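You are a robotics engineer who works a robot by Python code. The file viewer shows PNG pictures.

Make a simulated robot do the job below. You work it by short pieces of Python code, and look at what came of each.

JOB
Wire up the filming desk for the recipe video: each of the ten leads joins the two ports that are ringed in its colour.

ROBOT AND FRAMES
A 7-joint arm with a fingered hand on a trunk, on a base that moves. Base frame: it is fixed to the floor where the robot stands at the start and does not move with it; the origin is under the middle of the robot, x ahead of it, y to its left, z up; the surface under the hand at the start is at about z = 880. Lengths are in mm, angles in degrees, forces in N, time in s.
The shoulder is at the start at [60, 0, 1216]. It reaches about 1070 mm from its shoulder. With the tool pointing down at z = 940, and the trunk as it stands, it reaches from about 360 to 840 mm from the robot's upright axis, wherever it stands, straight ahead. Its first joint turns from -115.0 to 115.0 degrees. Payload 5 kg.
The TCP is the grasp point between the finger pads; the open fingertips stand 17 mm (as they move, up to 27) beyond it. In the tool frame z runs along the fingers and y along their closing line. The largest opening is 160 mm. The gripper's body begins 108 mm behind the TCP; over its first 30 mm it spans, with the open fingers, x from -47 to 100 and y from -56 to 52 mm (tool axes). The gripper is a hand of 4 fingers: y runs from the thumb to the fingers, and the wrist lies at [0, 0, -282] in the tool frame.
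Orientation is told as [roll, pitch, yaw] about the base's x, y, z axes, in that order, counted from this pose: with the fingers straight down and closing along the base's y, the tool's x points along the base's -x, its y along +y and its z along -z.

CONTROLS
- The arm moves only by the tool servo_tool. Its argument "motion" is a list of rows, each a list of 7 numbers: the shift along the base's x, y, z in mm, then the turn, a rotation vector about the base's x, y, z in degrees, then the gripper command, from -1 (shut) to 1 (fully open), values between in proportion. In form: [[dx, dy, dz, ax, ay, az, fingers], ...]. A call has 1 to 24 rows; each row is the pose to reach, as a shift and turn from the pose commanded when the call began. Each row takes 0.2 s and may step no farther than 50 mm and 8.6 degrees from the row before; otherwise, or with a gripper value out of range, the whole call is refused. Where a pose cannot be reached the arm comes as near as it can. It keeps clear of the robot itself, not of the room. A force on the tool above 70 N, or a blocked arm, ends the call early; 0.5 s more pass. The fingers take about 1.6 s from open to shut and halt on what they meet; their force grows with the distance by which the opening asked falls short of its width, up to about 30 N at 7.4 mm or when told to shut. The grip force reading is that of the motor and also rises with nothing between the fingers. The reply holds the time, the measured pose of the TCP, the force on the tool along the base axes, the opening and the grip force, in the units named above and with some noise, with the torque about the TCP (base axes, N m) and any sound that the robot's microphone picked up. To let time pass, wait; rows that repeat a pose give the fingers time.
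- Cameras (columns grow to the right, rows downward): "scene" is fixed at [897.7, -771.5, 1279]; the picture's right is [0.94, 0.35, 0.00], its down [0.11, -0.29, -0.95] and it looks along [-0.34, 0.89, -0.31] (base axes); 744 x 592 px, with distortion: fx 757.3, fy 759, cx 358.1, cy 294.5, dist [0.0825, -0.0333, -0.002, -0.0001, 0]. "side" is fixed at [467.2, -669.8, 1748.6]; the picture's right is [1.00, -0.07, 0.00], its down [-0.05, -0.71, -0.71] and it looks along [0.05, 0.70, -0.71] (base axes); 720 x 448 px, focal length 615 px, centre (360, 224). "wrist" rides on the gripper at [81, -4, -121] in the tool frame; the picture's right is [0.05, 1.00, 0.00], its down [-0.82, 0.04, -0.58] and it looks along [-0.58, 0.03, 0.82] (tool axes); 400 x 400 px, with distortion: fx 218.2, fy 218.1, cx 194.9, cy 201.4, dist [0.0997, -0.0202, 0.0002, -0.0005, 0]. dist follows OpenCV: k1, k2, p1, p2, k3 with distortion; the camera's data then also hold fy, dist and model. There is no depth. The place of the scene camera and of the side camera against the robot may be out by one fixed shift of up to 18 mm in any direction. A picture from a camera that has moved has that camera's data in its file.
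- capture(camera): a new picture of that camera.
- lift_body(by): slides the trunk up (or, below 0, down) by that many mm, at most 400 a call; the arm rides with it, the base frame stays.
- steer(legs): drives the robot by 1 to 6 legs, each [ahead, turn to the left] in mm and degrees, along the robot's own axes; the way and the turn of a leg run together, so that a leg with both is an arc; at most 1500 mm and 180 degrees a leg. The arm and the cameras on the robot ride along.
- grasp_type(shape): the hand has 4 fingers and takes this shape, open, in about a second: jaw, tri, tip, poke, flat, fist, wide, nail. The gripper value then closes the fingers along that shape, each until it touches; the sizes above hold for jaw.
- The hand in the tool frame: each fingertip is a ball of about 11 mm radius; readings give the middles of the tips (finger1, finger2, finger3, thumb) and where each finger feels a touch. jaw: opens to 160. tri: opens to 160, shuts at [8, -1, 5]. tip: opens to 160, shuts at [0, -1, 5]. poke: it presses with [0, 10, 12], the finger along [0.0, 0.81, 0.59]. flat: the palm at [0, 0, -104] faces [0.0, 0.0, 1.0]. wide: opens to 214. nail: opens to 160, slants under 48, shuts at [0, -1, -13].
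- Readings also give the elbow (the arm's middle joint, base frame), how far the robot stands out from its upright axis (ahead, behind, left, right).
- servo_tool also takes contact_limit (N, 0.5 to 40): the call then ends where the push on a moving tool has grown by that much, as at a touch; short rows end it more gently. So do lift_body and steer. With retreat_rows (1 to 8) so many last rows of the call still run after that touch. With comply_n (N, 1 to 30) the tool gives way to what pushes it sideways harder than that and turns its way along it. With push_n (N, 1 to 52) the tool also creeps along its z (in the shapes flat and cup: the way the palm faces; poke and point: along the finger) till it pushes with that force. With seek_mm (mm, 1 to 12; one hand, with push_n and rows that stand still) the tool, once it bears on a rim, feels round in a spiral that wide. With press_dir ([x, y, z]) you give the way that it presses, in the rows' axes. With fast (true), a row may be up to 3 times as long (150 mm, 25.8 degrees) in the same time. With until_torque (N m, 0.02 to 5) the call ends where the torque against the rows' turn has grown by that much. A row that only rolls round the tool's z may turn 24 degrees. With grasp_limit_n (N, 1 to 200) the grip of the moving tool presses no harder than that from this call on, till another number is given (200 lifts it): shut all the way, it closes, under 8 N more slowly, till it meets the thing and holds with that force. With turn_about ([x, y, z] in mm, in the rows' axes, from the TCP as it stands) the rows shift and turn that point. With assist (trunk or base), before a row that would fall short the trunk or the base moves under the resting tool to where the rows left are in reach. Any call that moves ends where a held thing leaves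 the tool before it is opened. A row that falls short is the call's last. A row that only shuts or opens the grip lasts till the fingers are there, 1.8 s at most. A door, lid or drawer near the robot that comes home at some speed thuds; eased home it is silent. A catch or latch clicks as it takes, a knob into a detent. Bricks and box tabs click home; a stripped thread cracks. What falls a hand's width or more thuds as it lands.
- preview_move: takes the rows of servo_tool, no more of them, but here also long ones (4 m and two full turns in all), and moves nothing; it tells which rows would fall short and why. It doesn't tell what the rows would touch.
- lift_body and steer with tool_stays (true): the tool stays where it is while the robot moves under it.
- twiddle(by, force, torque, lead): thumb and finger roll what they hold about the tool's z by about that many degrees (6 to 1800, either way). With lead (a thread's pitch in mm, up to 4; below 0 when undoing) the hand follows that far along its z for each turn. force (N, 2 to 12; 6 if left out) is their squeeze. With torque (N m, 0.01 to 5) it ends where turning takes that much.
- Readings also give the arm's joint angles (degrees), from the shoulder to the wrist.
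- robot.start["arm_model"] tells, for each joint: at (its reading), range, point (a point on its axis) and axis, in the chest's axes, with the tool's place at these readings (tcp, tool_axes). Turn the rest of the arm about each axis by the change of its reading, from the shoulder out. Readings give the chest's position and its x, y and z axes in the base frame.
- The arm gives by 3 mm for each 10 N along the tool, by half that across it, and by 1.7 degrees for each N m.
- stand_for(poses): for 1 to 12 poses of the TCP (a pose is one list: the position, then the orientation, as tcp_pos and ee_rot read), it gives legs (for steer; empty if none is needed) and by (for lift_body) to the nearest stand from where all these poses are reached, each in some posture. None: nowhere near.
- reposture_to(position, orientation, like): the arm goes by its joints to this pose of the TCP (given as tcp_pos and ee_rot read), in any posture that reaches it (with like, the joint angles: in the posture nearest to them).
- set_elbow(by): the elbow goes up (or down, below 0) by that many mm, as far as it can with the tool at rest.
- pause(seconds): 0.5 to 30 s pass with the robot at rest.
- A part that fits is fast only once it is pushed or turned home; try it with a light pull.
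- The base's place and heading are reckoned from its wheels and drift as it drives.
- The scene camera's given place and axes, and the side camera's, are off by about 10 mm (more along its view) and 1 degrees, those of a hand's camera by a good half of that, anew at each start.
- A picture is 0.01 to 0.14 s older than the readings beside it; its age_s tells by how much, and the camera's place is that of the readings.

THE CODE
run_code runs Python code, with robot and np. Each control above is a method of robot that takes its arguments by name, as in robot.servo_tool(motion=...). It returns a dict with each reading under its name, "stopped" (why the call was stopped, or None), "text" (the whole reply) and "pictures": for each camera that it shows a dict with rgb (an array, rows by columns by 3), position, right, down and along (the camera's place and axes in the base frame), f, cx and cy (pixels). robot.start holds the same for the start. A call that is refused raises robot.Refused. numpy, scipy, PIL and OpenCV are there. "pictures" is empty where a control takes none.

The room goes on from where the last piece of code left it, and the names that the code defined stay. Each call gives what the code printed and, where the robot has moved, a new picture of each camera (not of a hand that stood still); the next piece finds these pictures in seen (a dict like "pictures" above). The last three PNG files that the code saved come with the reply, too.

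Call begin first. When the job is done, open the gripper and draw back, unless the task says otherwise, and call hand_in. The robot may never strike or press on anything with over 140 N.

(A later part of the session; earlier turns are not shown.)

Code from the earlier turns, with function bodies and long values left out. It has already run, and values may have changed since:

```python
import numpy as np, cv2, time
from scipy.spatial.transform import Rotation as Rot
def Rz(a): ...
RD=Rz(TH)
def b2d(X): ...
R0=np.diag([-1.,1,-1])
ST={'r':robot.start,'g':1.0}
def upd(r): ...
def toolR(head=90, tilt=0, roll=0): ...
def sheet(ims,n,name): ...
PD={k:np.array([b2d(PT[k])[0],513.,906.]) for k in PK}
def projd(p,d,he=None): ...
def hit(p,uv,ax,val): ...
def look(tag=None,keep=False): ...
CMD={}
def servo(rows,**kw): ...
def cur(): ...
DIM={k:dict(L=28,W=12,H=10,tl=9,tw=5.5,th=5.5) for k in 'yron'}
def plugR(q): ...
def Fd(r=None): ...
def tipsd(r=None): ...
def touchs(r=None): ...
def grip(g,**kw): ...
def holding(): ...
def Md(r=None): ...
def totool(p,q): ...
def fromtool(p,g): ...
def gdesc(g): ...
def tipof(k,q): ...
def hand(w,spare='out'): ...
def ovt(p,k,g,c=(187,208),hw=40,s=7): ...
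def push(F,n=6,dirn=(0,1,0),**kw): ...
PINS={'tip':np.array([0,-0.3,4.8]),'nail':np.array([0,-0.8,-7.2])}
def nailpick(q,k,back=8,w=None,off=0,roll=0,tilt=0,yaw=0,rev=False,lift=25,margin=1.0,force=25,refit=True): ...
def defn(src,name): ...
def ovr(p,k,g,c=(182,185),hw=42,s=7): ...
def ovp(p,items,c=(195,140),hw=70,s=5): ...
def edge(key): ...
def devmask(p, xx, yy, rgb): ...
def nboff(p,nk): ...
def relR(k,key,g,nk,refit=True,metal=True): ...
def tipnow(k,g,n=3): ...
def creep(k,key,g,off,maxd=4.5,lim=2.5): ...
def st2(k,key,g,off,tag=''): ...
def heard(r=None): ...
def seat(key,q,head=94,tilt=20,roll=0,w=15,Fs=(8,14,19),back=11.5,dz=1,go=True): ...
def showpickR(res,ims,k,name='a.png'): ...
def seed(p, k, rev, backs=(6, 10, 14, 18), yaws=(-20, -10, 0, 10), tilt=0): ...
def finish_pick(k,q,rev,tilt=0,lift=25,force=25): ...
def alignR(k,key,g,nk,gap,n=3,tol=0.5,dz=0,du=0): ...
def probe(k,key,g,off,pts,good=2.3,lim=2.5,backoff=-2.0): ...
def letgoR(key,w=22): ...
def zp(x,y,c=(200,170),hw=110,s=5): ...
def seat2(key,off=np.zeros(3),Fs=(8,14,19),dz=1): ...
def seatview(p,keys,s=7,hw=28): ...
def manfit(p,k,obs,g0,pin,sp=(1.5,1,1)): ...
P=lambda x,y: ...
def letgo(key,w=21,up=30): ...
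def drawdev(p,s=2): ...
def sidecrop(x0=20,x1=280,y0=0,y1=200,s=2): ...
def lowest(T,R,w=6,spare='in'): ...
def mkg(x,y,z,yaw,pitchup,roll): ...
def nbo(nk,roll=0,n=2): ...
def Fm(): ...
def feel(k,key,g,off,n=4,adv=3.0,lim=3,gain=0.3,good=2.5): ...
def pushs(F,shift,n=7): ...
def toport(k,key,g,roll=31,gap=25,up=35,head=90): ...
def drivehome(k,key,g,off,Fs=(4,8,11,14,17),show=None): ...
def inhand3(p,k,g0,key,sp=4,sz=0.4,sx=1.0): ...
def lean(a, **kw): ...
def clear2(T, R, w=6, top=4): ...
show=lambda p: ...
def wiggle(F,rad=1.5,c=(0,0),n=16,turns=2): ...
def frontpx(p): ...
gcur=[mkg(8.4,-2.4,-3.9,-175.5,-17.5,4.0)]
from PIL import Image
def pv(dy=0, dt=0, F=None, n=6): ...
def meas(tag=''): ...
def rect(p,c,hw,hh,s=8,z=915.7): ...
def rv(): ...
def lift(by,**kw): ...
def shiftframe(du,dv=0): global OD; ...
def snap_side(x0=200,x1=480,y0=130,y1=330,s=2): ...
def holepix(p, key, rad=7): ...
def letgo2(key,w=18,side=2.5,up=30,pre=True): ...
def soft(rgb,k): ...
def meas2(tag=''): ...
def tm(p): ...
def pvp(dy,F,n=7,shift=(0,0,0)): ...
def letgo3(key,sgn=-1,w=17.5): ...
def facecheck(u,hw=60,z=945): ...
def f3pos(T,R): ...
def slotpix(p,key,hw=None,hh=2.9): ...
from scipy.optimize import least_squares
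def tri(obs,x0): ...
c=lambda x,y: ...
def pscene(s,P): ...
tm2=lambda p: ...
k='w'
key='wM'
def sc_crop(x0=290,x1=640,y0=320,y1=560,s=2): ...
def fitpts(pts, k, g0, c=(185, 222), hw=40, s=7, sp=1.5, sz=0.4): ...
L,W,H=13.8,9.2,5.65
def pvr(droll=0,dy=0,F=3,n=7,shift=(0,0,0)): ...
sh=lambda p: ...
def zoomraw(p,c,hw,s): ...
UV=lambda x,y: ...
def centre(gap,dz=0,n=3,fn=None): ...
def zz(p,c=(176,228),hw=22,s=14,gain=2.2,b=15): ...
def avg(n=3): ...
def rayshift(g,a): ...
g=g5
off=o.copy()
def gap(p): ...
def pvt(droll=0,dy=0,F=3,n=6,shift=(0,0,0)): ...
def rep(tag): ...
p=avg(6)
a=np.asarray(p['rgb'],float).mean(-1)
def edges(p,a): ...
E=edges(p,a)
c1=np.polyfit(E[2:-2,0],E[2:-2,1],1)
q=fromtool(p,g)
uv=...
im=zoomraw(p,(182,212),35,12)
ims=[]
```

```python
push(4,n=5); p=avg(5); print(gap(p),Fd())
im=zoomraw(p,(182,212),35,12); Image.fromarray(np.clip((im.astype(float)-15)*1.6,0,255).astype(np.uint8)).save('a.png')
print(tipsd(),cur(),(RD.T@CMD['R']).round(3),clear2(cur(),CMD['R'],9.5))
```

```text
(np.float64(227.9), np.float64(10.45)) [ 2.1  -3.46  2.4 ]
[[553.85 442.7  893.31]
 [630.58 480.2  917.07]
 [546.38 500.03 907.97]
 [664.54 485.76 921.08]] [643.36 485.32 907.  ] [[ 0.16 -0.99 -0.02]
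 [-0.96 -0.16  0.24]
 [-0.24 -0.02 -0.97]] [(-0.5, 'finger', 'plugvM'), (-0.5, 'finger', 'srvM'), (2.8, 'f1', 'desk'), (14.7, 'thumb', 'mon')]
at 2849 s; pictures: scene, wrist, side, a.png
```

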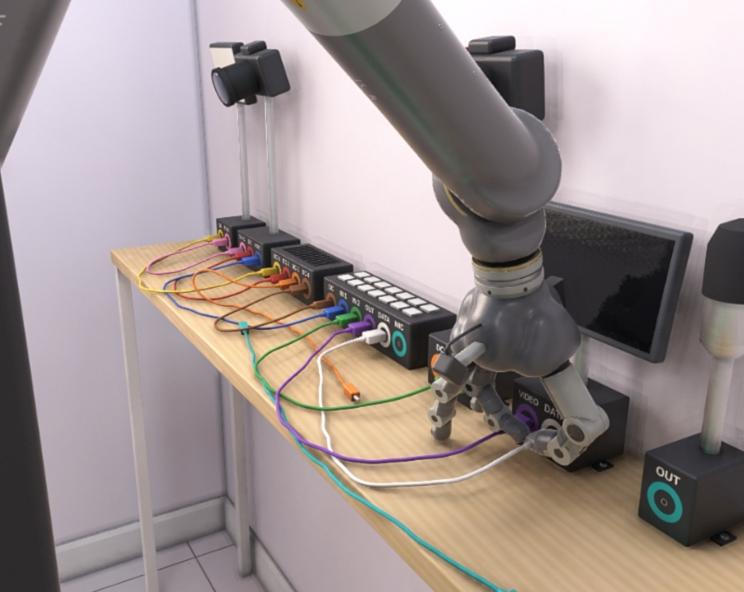

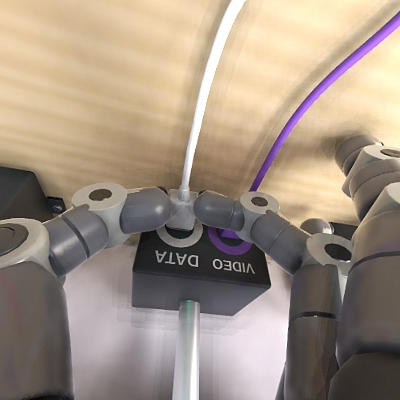

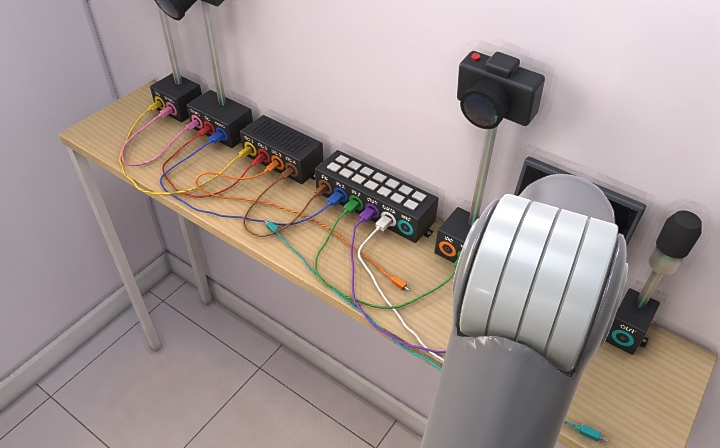

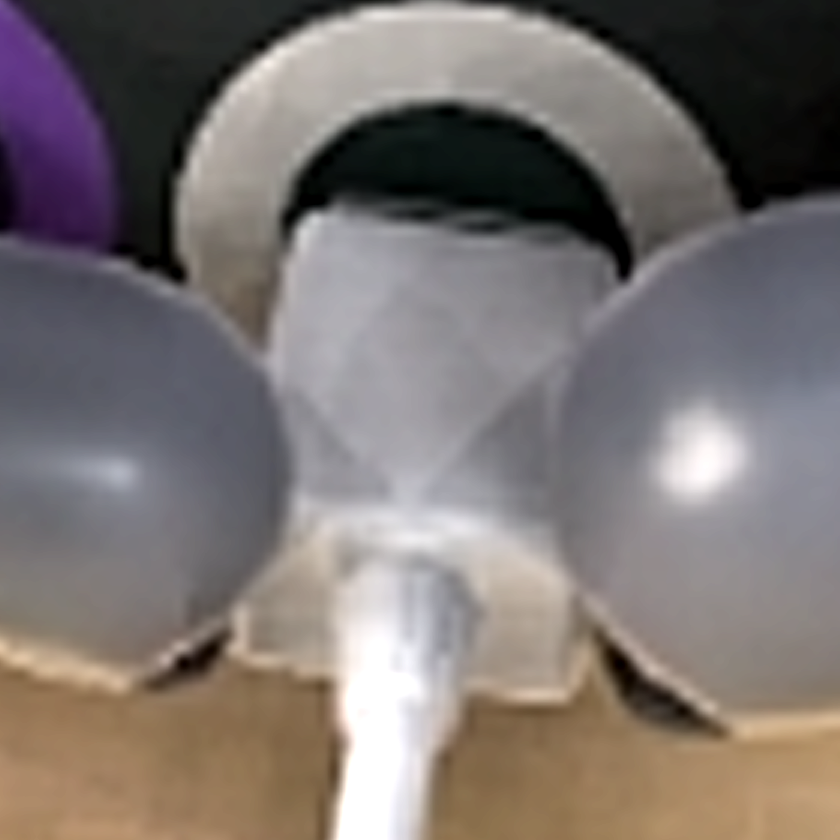

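```python
def fitslot(p,pts,ftop,q0):
    a=hit(p,UV(*ftop),1,513); pc=a-[0,0,2.9]
    def f(q):
        R=plugR(q); P=np.array([a for a,_ in pts],float)@R.T+q[:3]; t=(513-q[1])/R[1,0]; x=q[:3]+R[:,0]*t-pc
        return np.r_[((projd(p,P)-np.array([UV(*b) for _,b in pts]))/0.5).ravel(),x[0]/0.3,x[2]/0.3]
    r=least_squares(f,q0); q=r.x; print('slot',(pc-PD[key]).round(1),q.round(1),'depth %.1f'%(tipof(k,q)[1]-513),np.abs(r.fun).max().round(1),gdesc(totool(p,q))); return q
q=fitslot(p,[((L,W,H),(300,206)),((L,-W,H),(624,250)),((-L,W,-H),(230,660)),((-L,-W,-H),(587,708)),((-L,0,H),(412,518))],(457,213),fromtool(p,g))
for i in range(2): upd(robot.pause(seconds=1.0)); print(Fd(),Md(),touchs())
```

```text
slot [-19.3   0.    7.4] [583.4 678.  805.6 104.3 -33.2   6.5] depth 183.5 9.2 centre(tool) [-169.9    31.08  145.51] yaw 7.3 pitchup -46.9 roll 10.2
[ 2.13 -5.52  1.4 ] [ 0.03  0.04 -0.03] [None, [1.3, 7.9, -7.3], None, [-2.1, -12.8, -8.2]]
[ 1.59 -3.62  2.7 ] [ 0.1   0.04 -0.05] [None, [0.2, 7.6, -8.6], None, [-1.7, -11.9, -8.3]]
at 2851 s; pictures: scene, wrist, side
```

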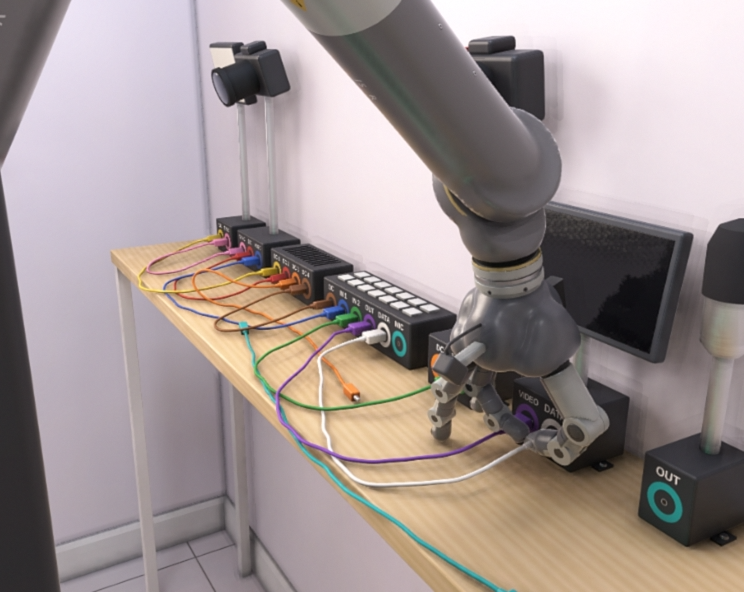

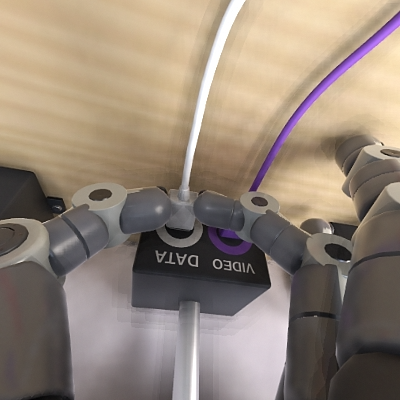

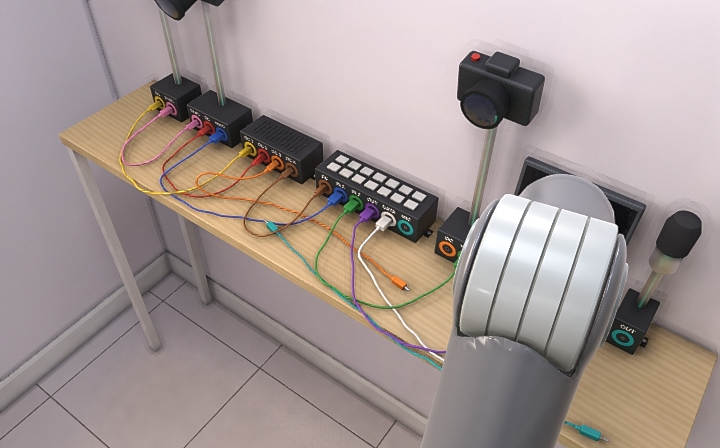

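```python
import inspect
c_,hw_,s_=(182,212),35,12
p=avg(4); print(Fd(),gap(p),cur(),touchs(),ST['r']['grip_width'])
from PIL import Image
im=zoomraw(p,c_,hw_,s_) if False else None
a=np.asarray(p['rgb']).astype(np.uint8)
Image.fromarray(a[::-1,::-1]).resize((800,800),Image.BICUBIC).save('w.png')
```

```text
[ 1.59 -3.62  2.7 ] (np.float64(227.9), np.float64(10.41)) [643.36 485.32 907.  ] [None, [0.2, 7.6, -8.6], None, [-1.7, -11.9, -8.3]] 9.3
at 2851 s; pictures: w.png
```

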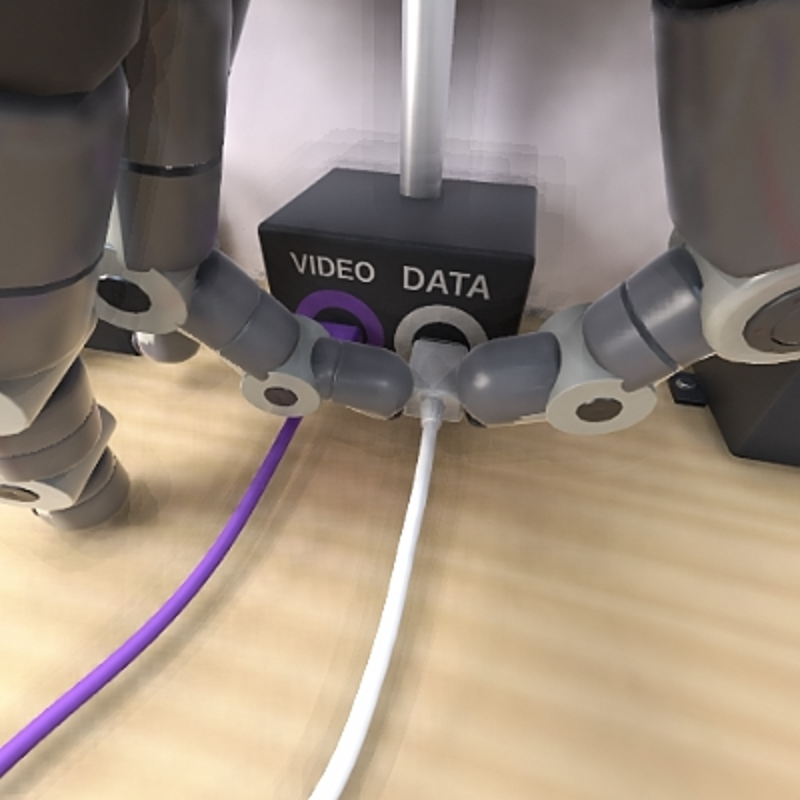

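```python
print(DIM['w'],PINS)
Image.fromarray(zz(p,c=c_,hw=hw_,s=s_,gain=1.5)).save('z.png')
q0=fromtool(p,g); print(q0.round(1),gdesc(g))
L,W,H=DIM['w']['L']/2,DIM['w']['W']/2,DIM['w']['H']/2
pts=[([L,W,H],(300,206)),([L,-W,H],(624,250)),([-L,W,-H],(230,660)),([-L,-W,-H],(587,708)),([-L,0,H],(412,518))]
q=fitslot(p,pts,(457,213),q0)
```

```text
{'L': 27.6, 'W': 18.4, 'H': 11.3, 'tl': 9, 'tw': 12, 'th': 4.5} {'tip': array([ 0. , -0.3,  4.8]), 'nail': array([ 0. , -0.8, -7.2])}
[646.4 495.6 911.5  92.4  -1.6  -0.1] centre(tool) [-10.81  -4.17  -2.47] yaw -7.1 pitchup -15.6 roll -0.5
slot [-0.8  0.   0.7] [646.  493.4 911.4  94.9  -2.8   0.8] depth 3.1 1.5 centre(tool) [-8.74 -3.38 -2.86] yaw -4.5 pitchup -16.8 roll 1.0
at 2851 s; pictures: z.png
```

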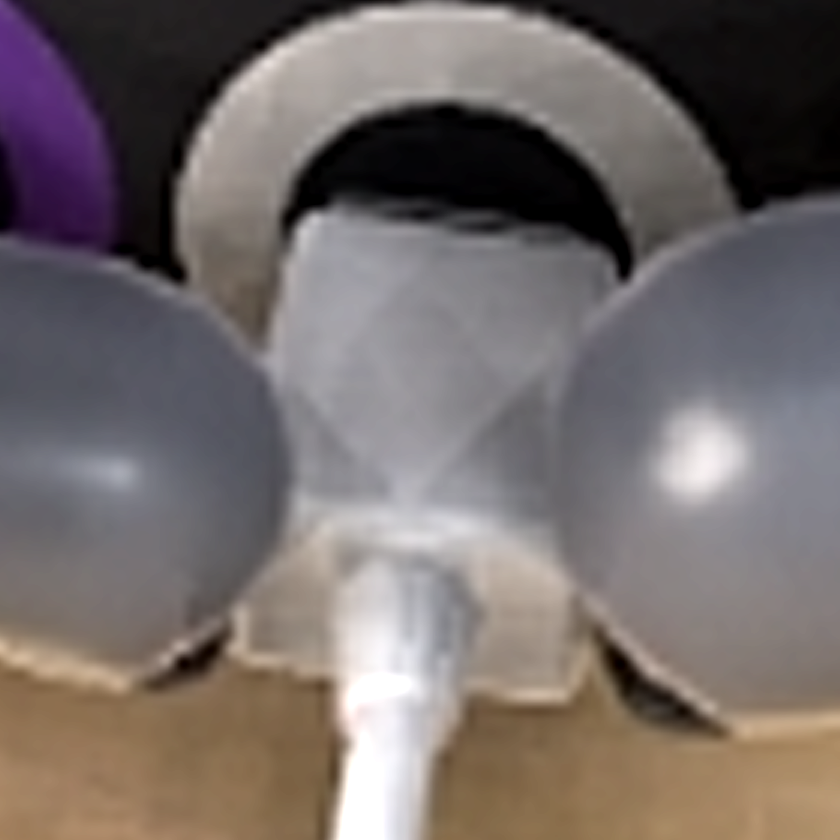

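```python
g=totool(p,q); gcur[0]=g; ims=[]
def rep2(tag):
    global p
    st2(k,key,g,off,tag); p=avg(2); gp=gap(p); print('   gap',gp,'hand',b2d(ST['r']['tcp_pos']),clear2(b2d(ST['r']['tcp_pos']),CMD['R'],9,top=2)); ims.append(zz(p,c=c_,hw=hw_,s=6,gain=1.5)); return gp[1]
rep2('start')
pvr(3,2,3,shift=(-1.3,0,-1.0)); rep2('a')
pvr(2,1,3,shift=(-1.3,0,-0.8)); rep2('b')
sheet(ims,3,'s.png')
```

```text
start tip [-0.9   3.1   0.46] F [ 1.59 -3.62  2.7 ] M [ 0.1   0.04 -0.05] [1, 3] w 9.3 22.0 []
   gap (np.float64(227.9), np.float64(10.42)) hand [643.36 485.32 907.  ] [(-0.4, 'finger', 'plugvM'), (-0.4, 'finger', 'srvM')]
  a tip [-1.37  3.05  0.28] F [ 4.92 -2.15  2.2 ] M [ 0.06 -0.18 -0.18] [1, 3] w 9.3 21.7 []
   gap (np.float64(228.4), np.float64(10.2)) hand [643.48 485.03 906.8 ] [(1.3, 'finger', 'plugvM'), (1.4, 'finger', 'srvM')]
  b tip [-1.9   2.97  0.43] F [ 7.43 -2.66  3.7 ] M [ 0.1  -0.19 -0.25] [1, 3] w 9.3 22.0 []
   gap (np.float64(228.4), np.float64(10.36)) hand [643.18 484.91 906.6 ] [(2.1, 'finger', 'plugvM'), (2.5, 'finger', 'srvM')]
at 2855 s; pictures: scene, wrist, side, s.png
```

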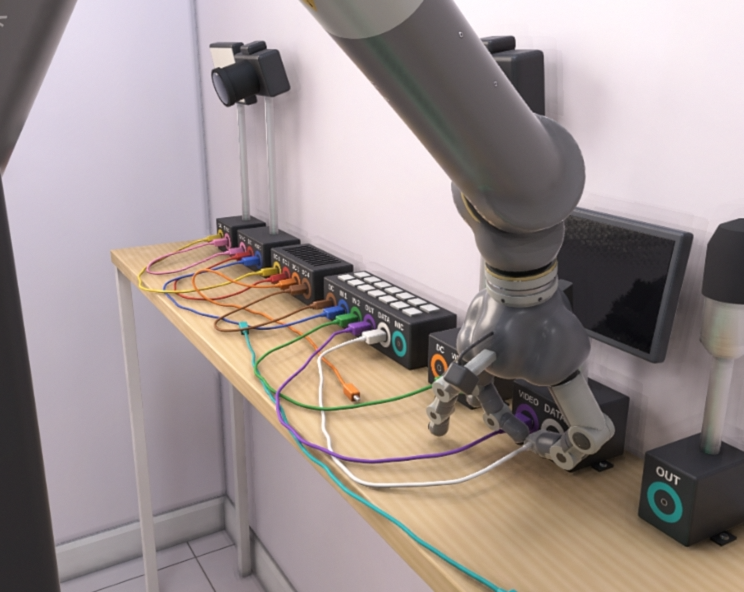

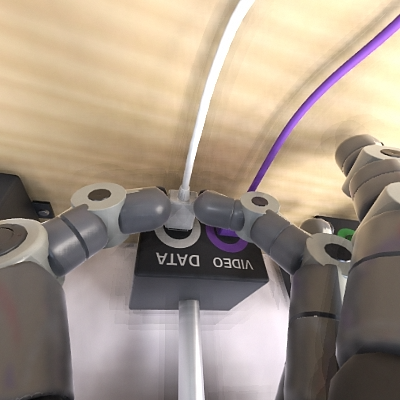

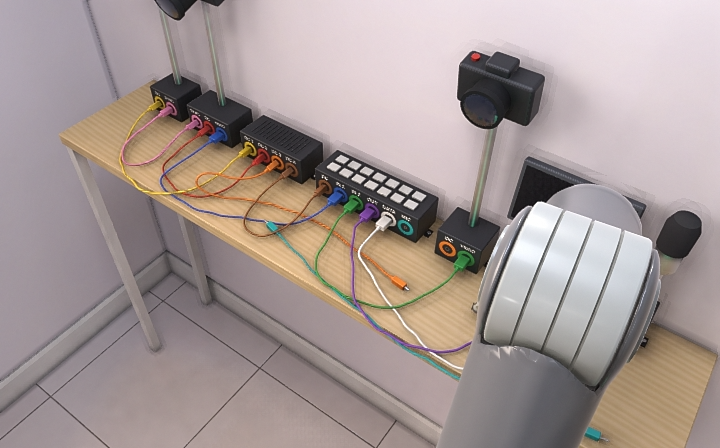

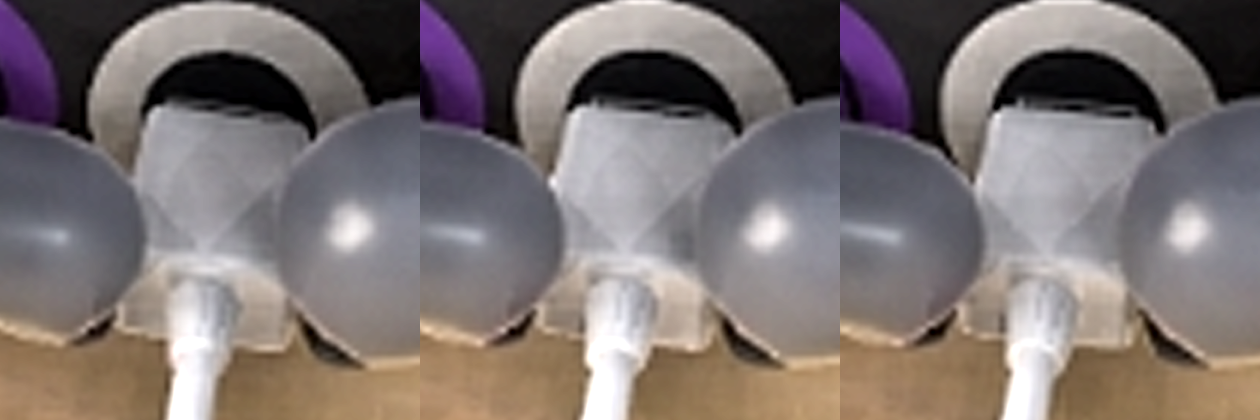

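```python
p=avg(4); Image.fromarray(zz(p,c=c_,hw=hw_,s=s_,gain=1.5)).save('z.png')
print(fromtool(p,g).round(1))
def zp(P):
    uv=projd(p,np.array(P,float)); return np.round((np.array(c_)+hw_-uv)*s_)
qq=np.r_[PD[key]+[0,-13.8-9+3.1,0.7],90,0,0]
print(zp(np.array([a for a,_ in pts])@plugR(qq).T+qq[:3]))
```

```text
[646.1 493.4 911.1  97.8  -2.1   5.7]
[[303. 212.]
 [621. 243.]
 [183. 673.]
 [529. 722.]
 [346. 528.]]
at 2855 s; pictures: z.png
```

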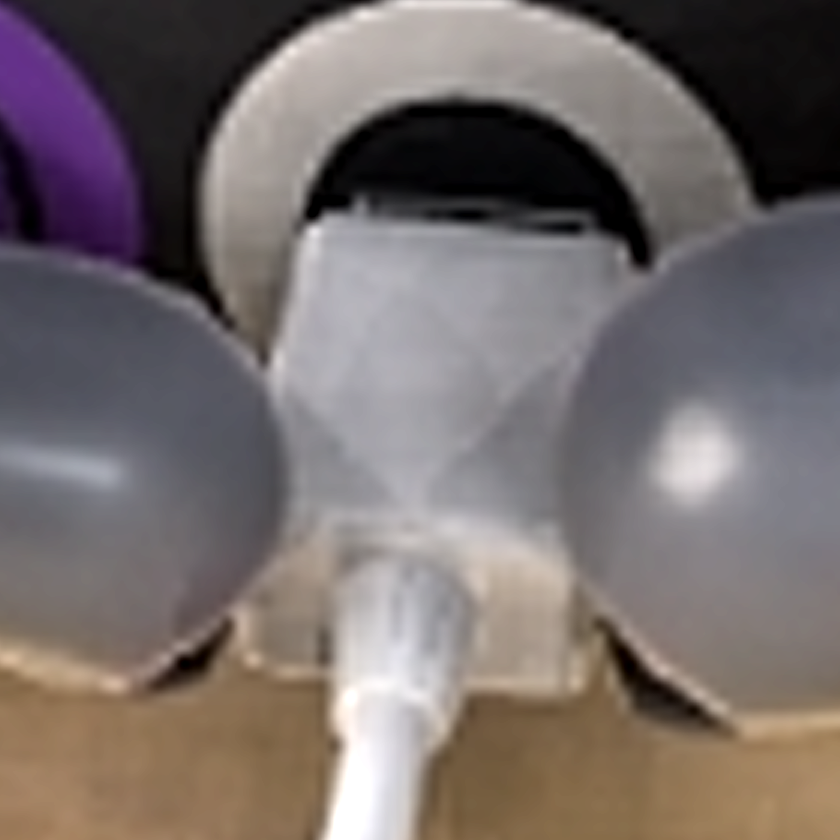

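```python
pts=[([L,W,H],(305,218)),([L,-W,H],(632,243)),([-L,W,-H],(235,665)),([-L,-W,-H],(587,697)),([-L,0,H],(412,522))]
q=fitslot(p,pts,(475,207),fromtool(p,g)); g=totool(p,q); gcur[0]=g
Rt=RD.T@p['R']; pin=b2d(p['X'])+Rt@PINS['nail']; print('pinch',pin.round(1),'in plug',(plugR(q).T@(pin-q[:3])).round(1))
pp=plugR(q).T@(pin-q[:3])
for dep in (3,5,7.5):
  for yaw in (94,97,100,103):
    row=[]
    for roll in (3,6,9,12,15):
        R=toolR(yaw,14,roll); pc=PD[key]+[0,-22.8+dep,0]+Rz(90)@pp; T=pc-RD.T@R@PINS['nail']; row.append(clear2(T,R,9.3,top=1)[0][:2])
    print(dep,yaw,row)
```

```text
slot [-0.3  0.   1.1] [646.6 493.  911.4  96.   -2.1   2. ] depth 2.7 1.7 centre(tool) [-8.4  -3.76 -3.3 ] yaw -6.3 pitchup -16.6 roll -3.1
pinch [645.7 483.5 913.2] in plug [-9.4  1.9  1.4]
3 94 [(-3.2, 'finger'), (-2.3, 'finger'), (-1.3, 'finger'), (-0.2, 'finger'), (1.0, 'finger')]
3 97 [(-2.3, 'finger'), (-1.5, 'finger'), (-0.5, 'finger'), (0.5, 'finger'), (1.5, 'finger')]
3 100 [(-1.3, 'finger'), (-0.6, 'finger'), (0.3, 'finger'), (1.2, 'finger'), (2.2, 'finger')]
3 103 [(-0.7, 'finger'), (0.4, 'finger'), (1.2, 'finger'), (2.0, 'finger'), (2.9, 'finger')]
5 94 [(-4.3, 'finger'), (-3.2, 'finger'), (-2.1, 'finger'), (-0.9, 'finger'), (0.3, 'finger')]
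5 97 [(-3.6, 'finger'), (-2.6, 'finger'), (-1.6, 'finger'), (-0.4, 'finger'), (0.7, 'finger')]
5 100 [(-2.7, 'finger'), (-1.8, 'finger'), (-0.9, 'finger'), (0.2, 'finger'), (1.3, 'finger')]
5 103 [(-1.7, 'finger'), (-1.0, 'finger'), (-0.1, 'finger'), (0.9, 'finger'), (1.9, 'finger')]
7.5 94 [(-4.9, 'finger'), (-3.7, 'finger'), (-2.5, 'finger'), (-1.2, 'finger'), (0.0, 'finger')]
7.5 97 [(-4.6, 'finger'), (-3.5, 'finger'), (-2.3, 'finger'), (-1.0, 'finger'), (0.2, 'finger')]
7.5 100 [(-4.0, 'finger'), (-3.0, 'finger'), (-1.9, 'finger'), (-0.7, 'finger'), (0.5, 'finger')]
7.5 103 [(-3.3, 'finger'), (-2.3, 'finger'), (-1.3, 'finger'), (-0.2, 'finger'), (1.0, 'finger')]
at 2855 s; pictures: none, as the robot has not moved
```

```python
ims=[]
pvt(0,-2.5,4,shift=(0.5,0,-0.3)); rep2('a')
pvr(3,0,4); rep2('b')
pvt(0,-2.5,4,shift=(0.3,0,-0.3)); rep2('c')
sheet(ims,3,'s.png')
```

```text
a tip [ 0.59  4.01 -0.17] F [ 7.18 -3.78  4.2 ] M [ 0.1  -0.19 -0.14] [1, 3] w 9.2 22.2 []
   gap (np.float64(228.5), np.float64(10.56)) hand [644.15 487.03 905.5 ] [(-0.2, 'finger', 'plugvM'), (1.4, 'finger', 'srvM')]
  b tip [-0.44  3.64  0.12] F [ 7.   -4.19  4.3 ] M [ 0.13 -0.19 -0.21] [1, 3] w 9.3 22.3 []
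   gap (np.float64(228.1), np.float64(10.55)) hand [643.81 487.13 905.7 ] [(1.0, 'finger', 'plugvM'), (3.0, 'finger', 'srvM')]
  c tip [ 0.45  3.38 -0.2 ] F [ 8.37 -3.96  3.9 ] M [ 0.08 -0.09 -0.18] [1, 3] w 8.5 22.3 []
   gap (np.float64(227.9), np.float64(10.87)) hand [642.32 485.63 905.8 ] [(0.4, 'finger', 'plugvM'), (2.6, 'finger', 'srvM')]
at 2859 s; pictures: scene, wrist, side, s.png
```

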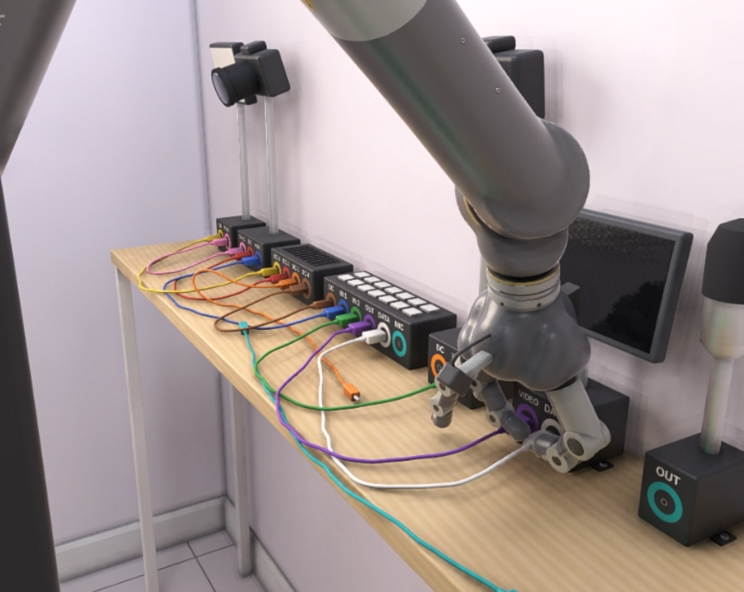

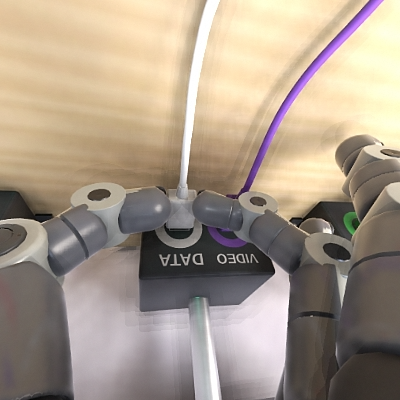

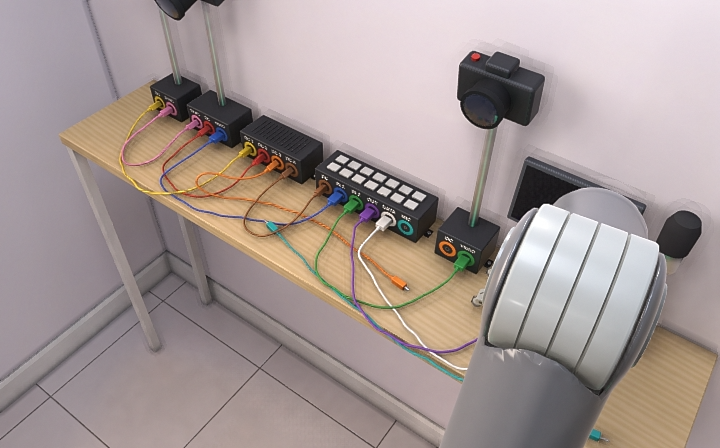

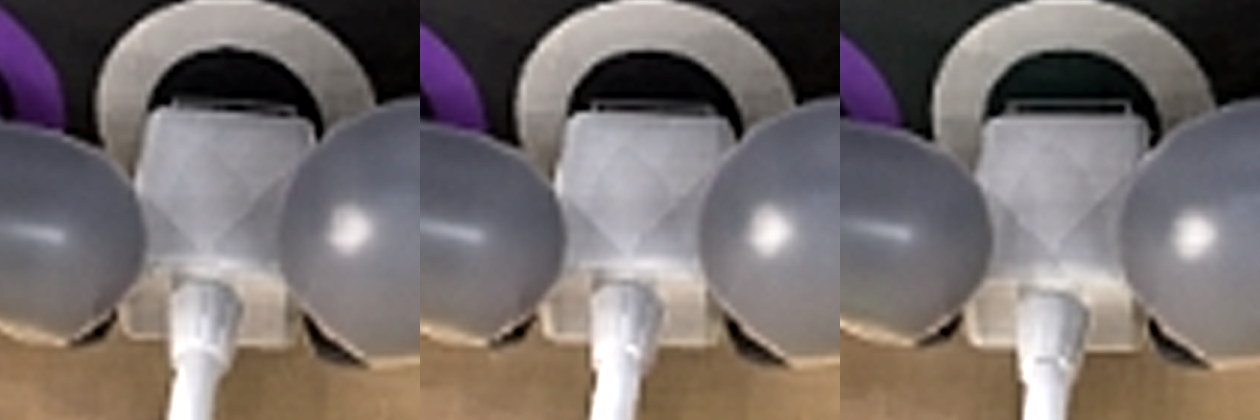

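```python
p=avg(4); Image.fromarray(zz(p,c=c_,hw=hw_,s=s_,gain=1.5)).save('z.png')
print(fromtool(p,g).round(1),touchs(),Fd(),Md())
qq=np.r_[PD[key]+[0,-13.8-9+2.6,0.7],90,0,0]
print(zp(np.array([a for a,_ in pts])@plugR(qq).T+qq[:3]))
```

```text
[645.8 493.6 910.3  91.1  -1.8   5.2] [None, [1.6, 7.4, -7.9], None, [-5.0, -13.0, -4.1]] [ 8.37 -3.96  3.9 ] [ 0.08 -0.09 -0.18]
[[283. 223.]
 [608. 223.]
 [216. 695.]
 [573. 709.]
 [374. 529.]]
at 2859 s; pictures: z.png
```

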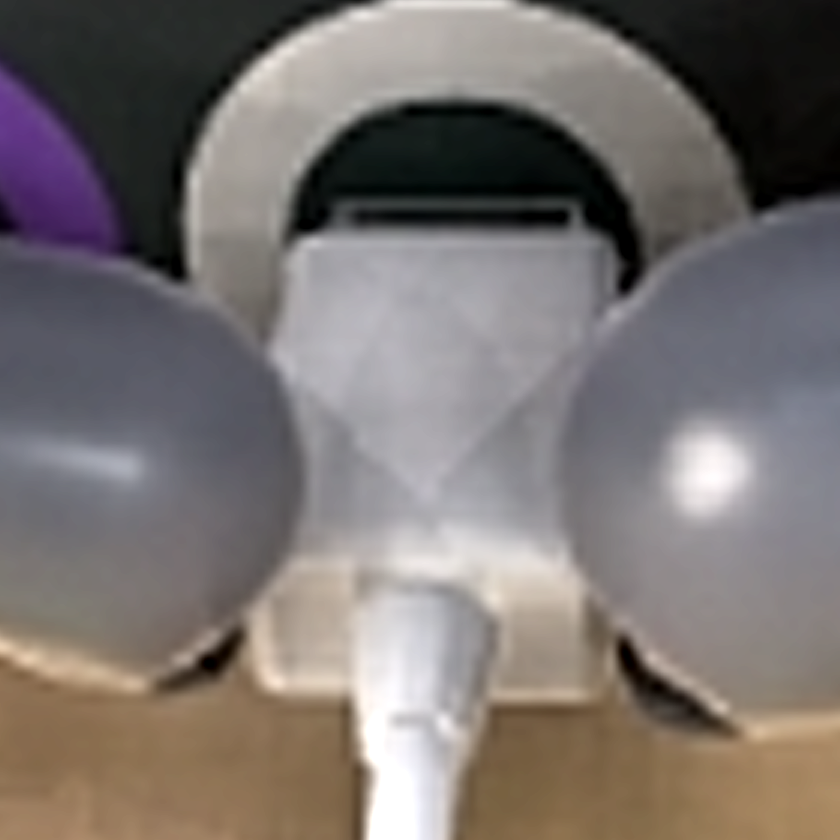

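```python
pts=[([L,W,H],(287,233)),([L,-W,H],(615,236)),([-L,W,-H],(250,697)),([-L,-W,-H],(603,703)),([-L,0,H],(432,548))]
q=fitslot(p,pts,(457,207),fromtool(p,g)); g=totool(p,q); gcur[0]=g
ims=[]
pvt(0,-1,4,shift=(1.2,0,0.3)); rep2('a')
for F in (7,10):
    f=Fd(); r=pushs(F,np.clip([f[0]*0.15,0,f[2]*0.15],-1,1),n=7); hh=heard(r); rep2(str(F))
    if hh or not holding(): break
sheet(ims,3,'s.png')
```

```text
slot [-0.2  0.   0.5] [645.9 493.2 909.8  94.2   0.9   3.6] depth 2.9 2.1 centre(tool) [-7.87 -3.84 -2.94] yaw -2.8 pitchup -14.4 roll -3.8
  a tip [-1.05  3.15  0.57] F [ 6.84 -3.67  3.4 ] M [ 0.08 -0.05 -0.16] [1, 3] w 8.0 22.3 []
   gap (np.float64(227.8), np.float64(11.56)) hand [641.91 485.81 905.5 ] [(-0.4, 'finger', 'plugvM'), (2.2, 'finger', 'srvM')]
  7 tip [-0.6   3.18  0.32] F [ 4.81 -6.4   3.5 ] M [ 0.08 -0.01 -0.15] [1, 3] w 7.8 21.9 []
   gap (np.float64(227.8), np.float64(11.64)) hand [641.99 485.88 905.5 ] [(-0.3, 'finger', 'plugvM'), (2.3, 'finger', 'srvM')]
  10 tip [-0.74  3.34 -0.64] F [ 3.6  -8.07  0.5 ] M [ 0.05  0.04 -0.12] [1, 3] w 7.6 22.0 []
   gap (np.float64(227.3), np.float64(11.97)) hand [641.62 486.48 904.  ] [(-1.7, 'finger', 'plugvM'), (0.8, 'finger', 'srvM')]
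at 2864 s; pictures: scene, wrist, side, s.png
```

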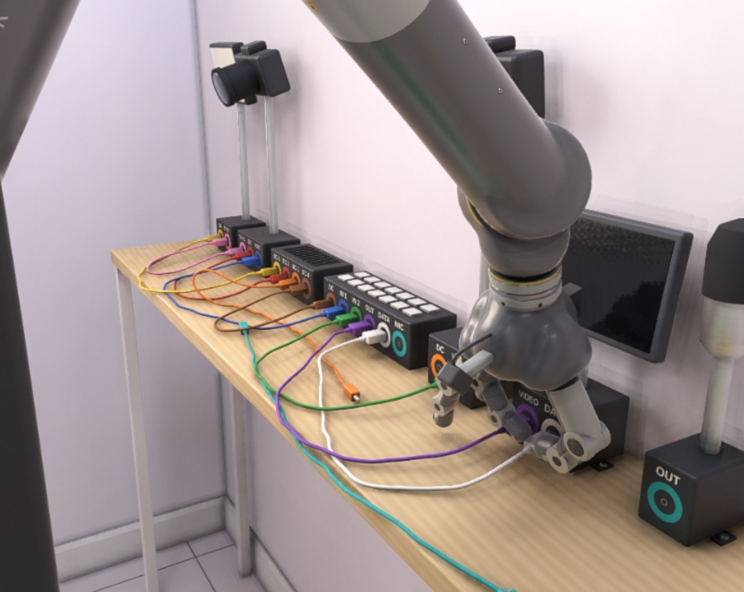

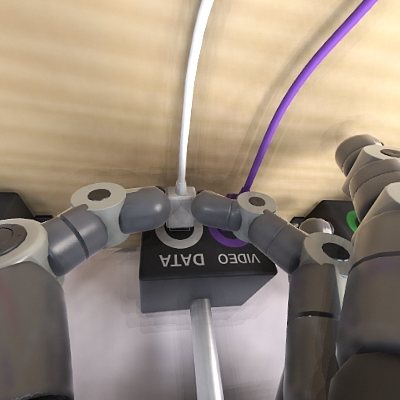

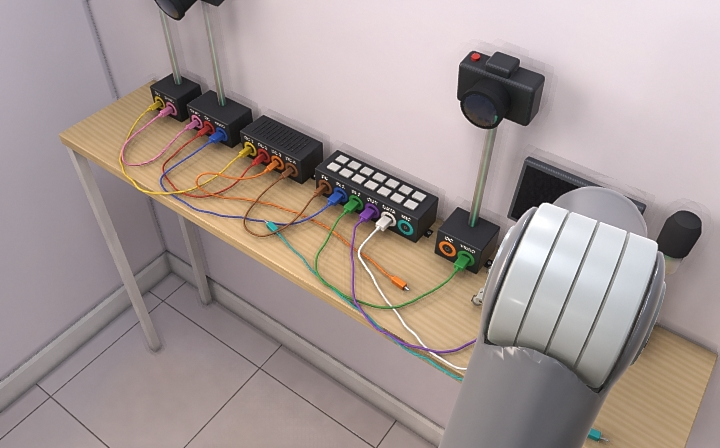

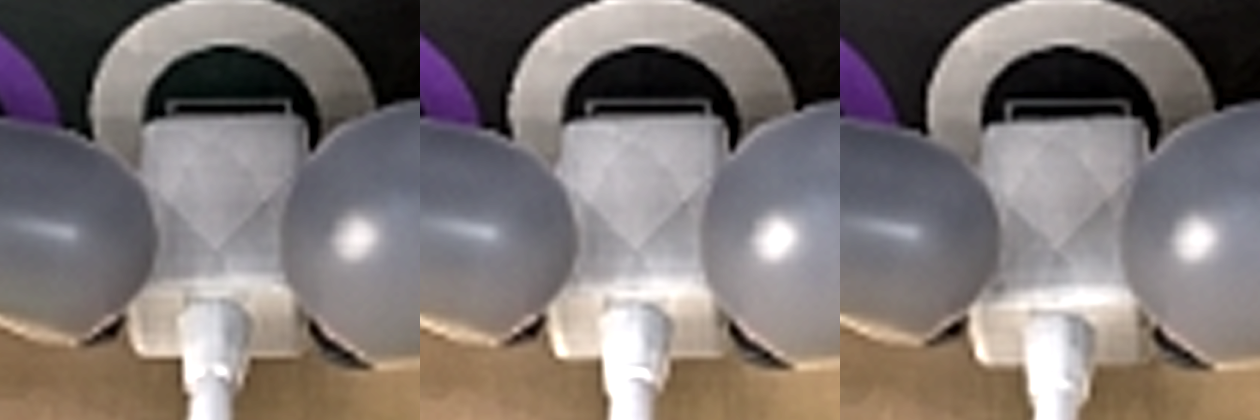

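```python
push(4,n=5)
p=avg(4); Image.fromarray(zz(p,c=c_,hw=hw_,s=s_,gain=1.5)).save('z.png')
print(fromtool(p,g).round(1),touchs(),Fd(),Md(),gap(p),ST['r']['grip_width'],tipsd())
qq=np.r_[PD[key]+[0,-13.8-9+2.6,0.7],90,0,0]
print(zp(np.array([a for a,_ in pts])@plugR(qq).T+qq[:3]))
e=Rot.from_matrix(RD.T@p['R']@R0.T).as_euler('xyz',degrees=True); print(e)
```

```text
[645.6 494.6 909.   93.6   0.5   3.8] [None, [3.8, 7.0, -2.9], None, [0.3, -13.8, -3.3]] [ 3.74 -3.39  1.8 ] [ 0.03  0.1  -0.09] (np.float64(227.0), np.float64(11.51)) 7.4 [[549.11 449.06 903.52]
 [630.78 482.82 916.15]
 [546.8  506.59 919.07]
 [663.9  486.54 914.34]]
[[279. 224.]
 [608. 221.]
 [217. 704.]
 [579. 715.]
 [377. 535.]]
[  7.11 -15.2   94.48]
at 2865 s; pictures: scene, wrist, side, z.png
```

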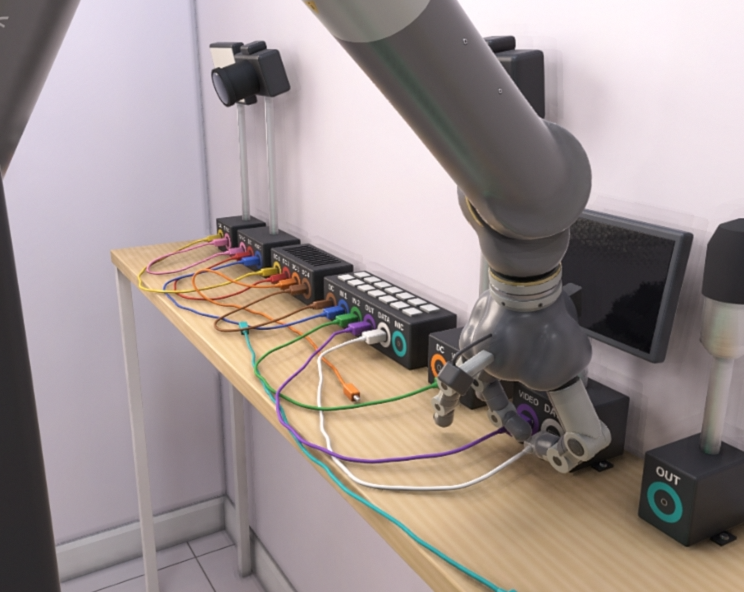

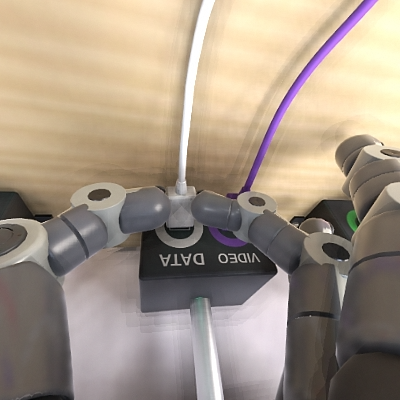

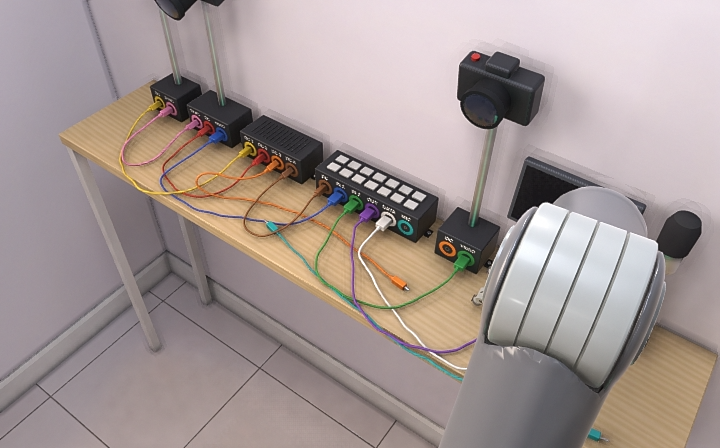

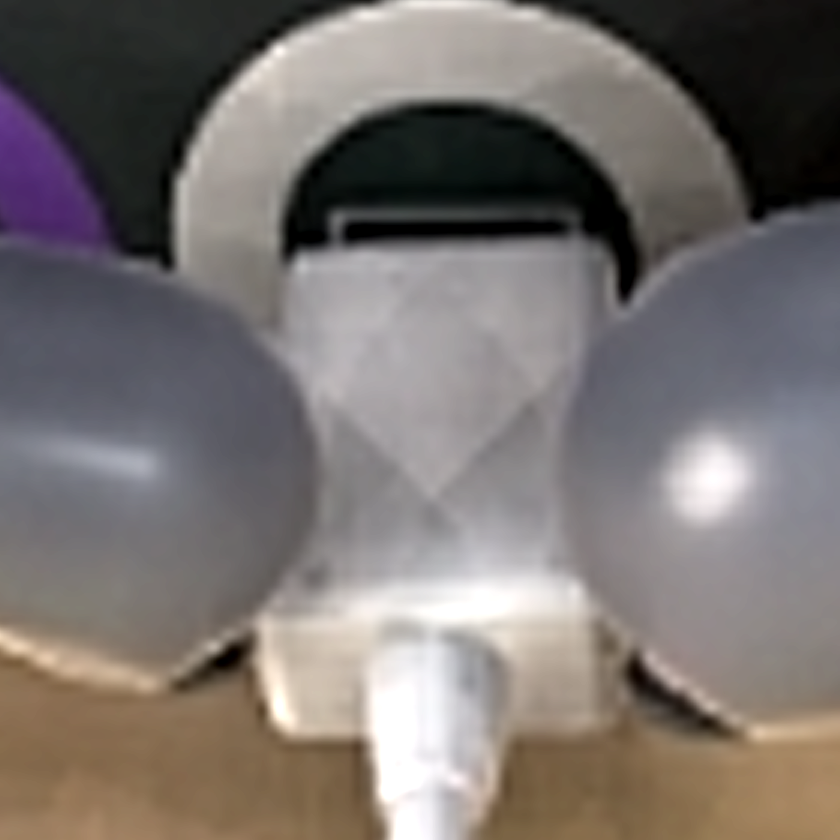

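```python
pts=[([L,W,H],(287,252)),([L,-W,H],(612,237)),([-L,W,-H],(272,740)),([-L,-W,-H],(618,730)),([-L,0,H],(430,597))]
q=fitslot(p,pts,(455,213),fromtool(p,g))
g2,e=fitpts(pts,k,g,c=c_,hw=hw_,s=s_,sp=6,sz=3); print(gdesc(g2),e,fromtool(p,g2).round(1),tipof(k,fromtool(p,g2))-PD[key])
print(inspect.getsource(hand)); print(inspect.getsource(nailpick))
```

```text
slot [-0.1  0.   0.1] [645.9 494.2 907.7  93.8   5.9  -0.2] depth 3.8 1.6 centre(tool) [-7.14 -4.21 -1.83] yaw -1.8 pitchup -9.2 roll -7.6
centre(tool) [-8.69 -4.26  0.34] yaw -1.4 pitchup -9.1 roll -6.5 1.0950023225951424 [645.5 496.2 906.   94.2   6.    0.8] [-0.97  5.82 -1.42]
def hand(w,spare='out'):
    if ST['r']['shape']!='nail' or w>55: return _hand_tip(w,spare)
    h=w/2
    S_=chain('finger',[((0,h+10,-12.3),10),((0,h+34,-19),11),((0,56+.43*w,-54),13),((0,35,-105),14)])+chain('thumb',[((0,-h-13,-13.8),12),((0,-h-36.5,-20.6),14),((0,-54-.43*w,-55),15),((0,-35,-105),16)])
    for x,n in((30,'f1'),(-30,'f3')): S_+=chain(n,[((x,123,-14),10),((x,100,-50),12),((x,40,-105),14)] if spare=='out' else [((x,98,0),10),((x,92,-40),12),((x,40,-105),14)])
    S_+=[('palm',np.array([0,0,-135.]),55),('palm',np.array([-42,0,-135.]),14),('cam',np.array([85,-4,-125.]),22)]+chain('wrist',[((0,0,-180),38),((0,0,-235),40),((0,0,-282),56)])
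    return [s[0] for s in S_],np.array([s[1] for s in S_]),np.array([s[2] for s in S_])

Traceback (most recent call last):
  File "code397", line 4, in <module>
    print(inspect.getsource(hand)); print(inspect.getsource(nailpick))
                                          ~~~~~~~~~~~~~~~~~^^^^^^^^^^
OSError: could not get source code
at 2865 s; pictures: none, as the robot has not moved
```

```python
g=totool(p,q); gcur[0]=g; ims=[]
pushs(4,(-0.3,0,1.7)); rep2('a')
pushs(4,(-0.3,0,1.5)); rep2('b')
p=avg(4); Image.fromarray(zz(p,c=c_,hw=hw_,s=s_,gain=1.5)).save('z.png')
print(fromtool(p,g).round(1),touchs())
```

```text
a tip [-0.55  4.3   1.88] F [ 3.2  -4.62  1.4 ] M [ 0.03  0.05 -0.08] [1, 3] w 7.3 21.8 []
   gap (np.float64(225.7), np.float64(11.25)) hand [641.26 487.22 905.9 ] [(-1.0, 'finger', 'plugvM'), (2.5, 'finger', 'srvM')]
  b tip [-0.63  4.25  3.15] F [ 5.76 -6.13  1.1 ] M [ 0.04  0.01 -0.12] [1, 3] w 7.3 22.2 []
   gap (np.float64(224.5), np.float64(10.37)) hand [642.3  486.91 907.7 ] [(1.0, 'finger', 'plugvM'), (4.6, 'finger', 'srvM')]
[645.8 494.6 910.7  93.7   5.8  -0.1] [None, [4.1, 5.3, -2.0], None, [-1.8, -12.8, -3.1]]
at 2868 s; pictures: scene, wrist, side, z.png
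```

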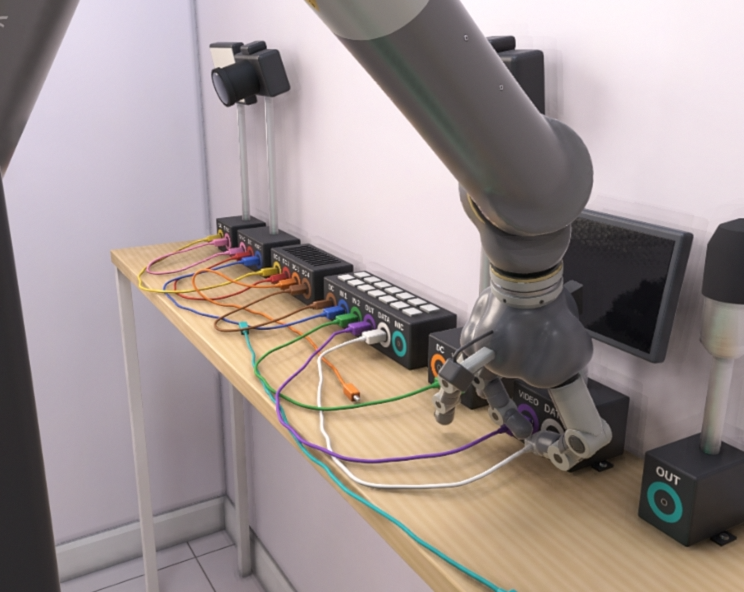

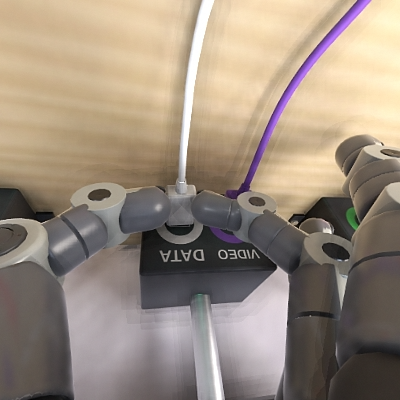

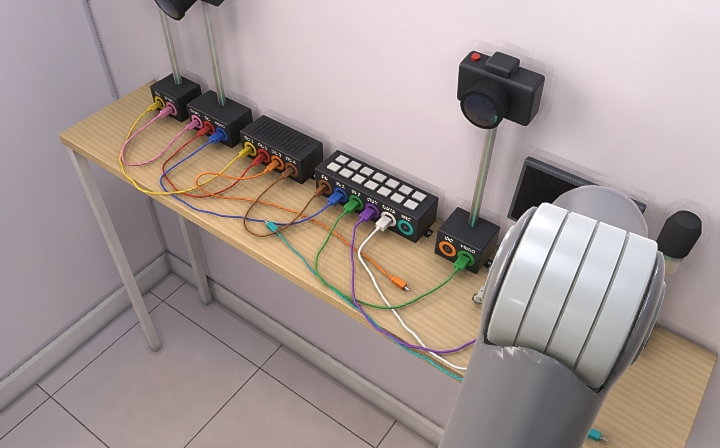

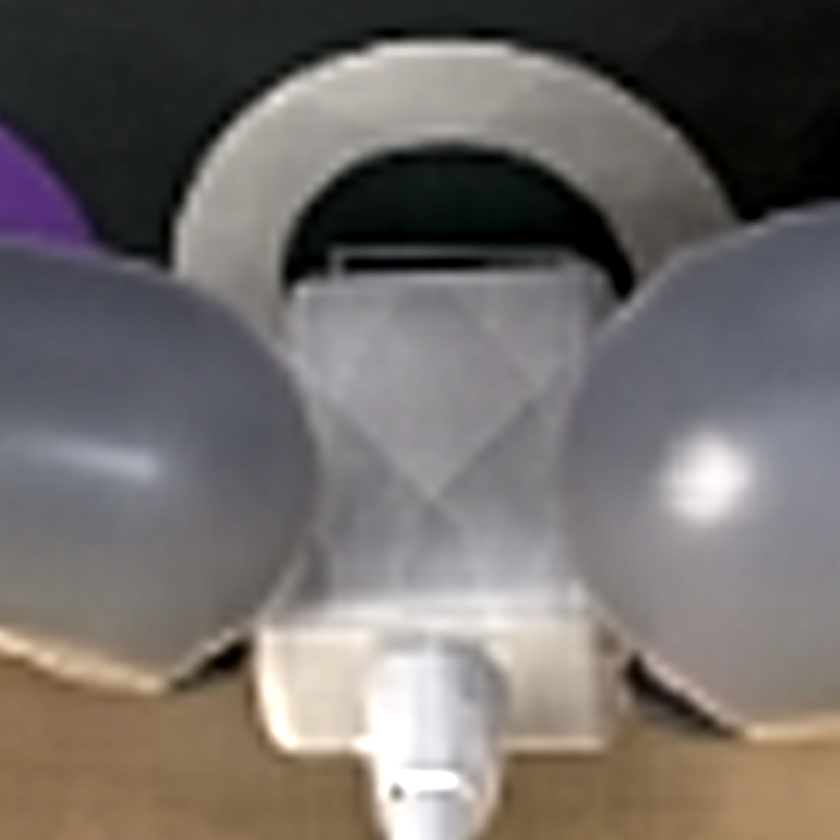

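```python
pts=[([L,W,H],(290,283)),([L,-W,H],(605,265)),([-L,W,-H],(270,752)),([-L,-W,-H],(618,745)),([-L,0,H],(430,610))]
q=fitslot(p,pts,(452,252),fromtool(p,g))
qq=np.r_[PD[key]+[0,-13.8-9+3.5,0.],90,0,0]
print(zp(np.array([a for a,_ in pts])@plugR(qq).T+qq[:3]),zp([PD[key]+[0,0,2.9]]))
print(Fd(),Md())
```

```text
slot [-0.5  0.   0.6] [645.6 494.8 909.1  94.1   3.2  -0.1] depth 4.5 1.7 centre(tool) [-6.88 -4.22 -0.26] yaw -1.8 pitchup -11.7 roll -7.5
[[289. 274.]
 [612. 272.]
 [230. 750.]
 [585. 762.]
 [387. 588.]] [[461. 260.]]
[ 5.76 -6.13  1.1 ] [ 0.04  0.01 -0.12]
at 2868 s; pictures: none, as the robot has not moved
```

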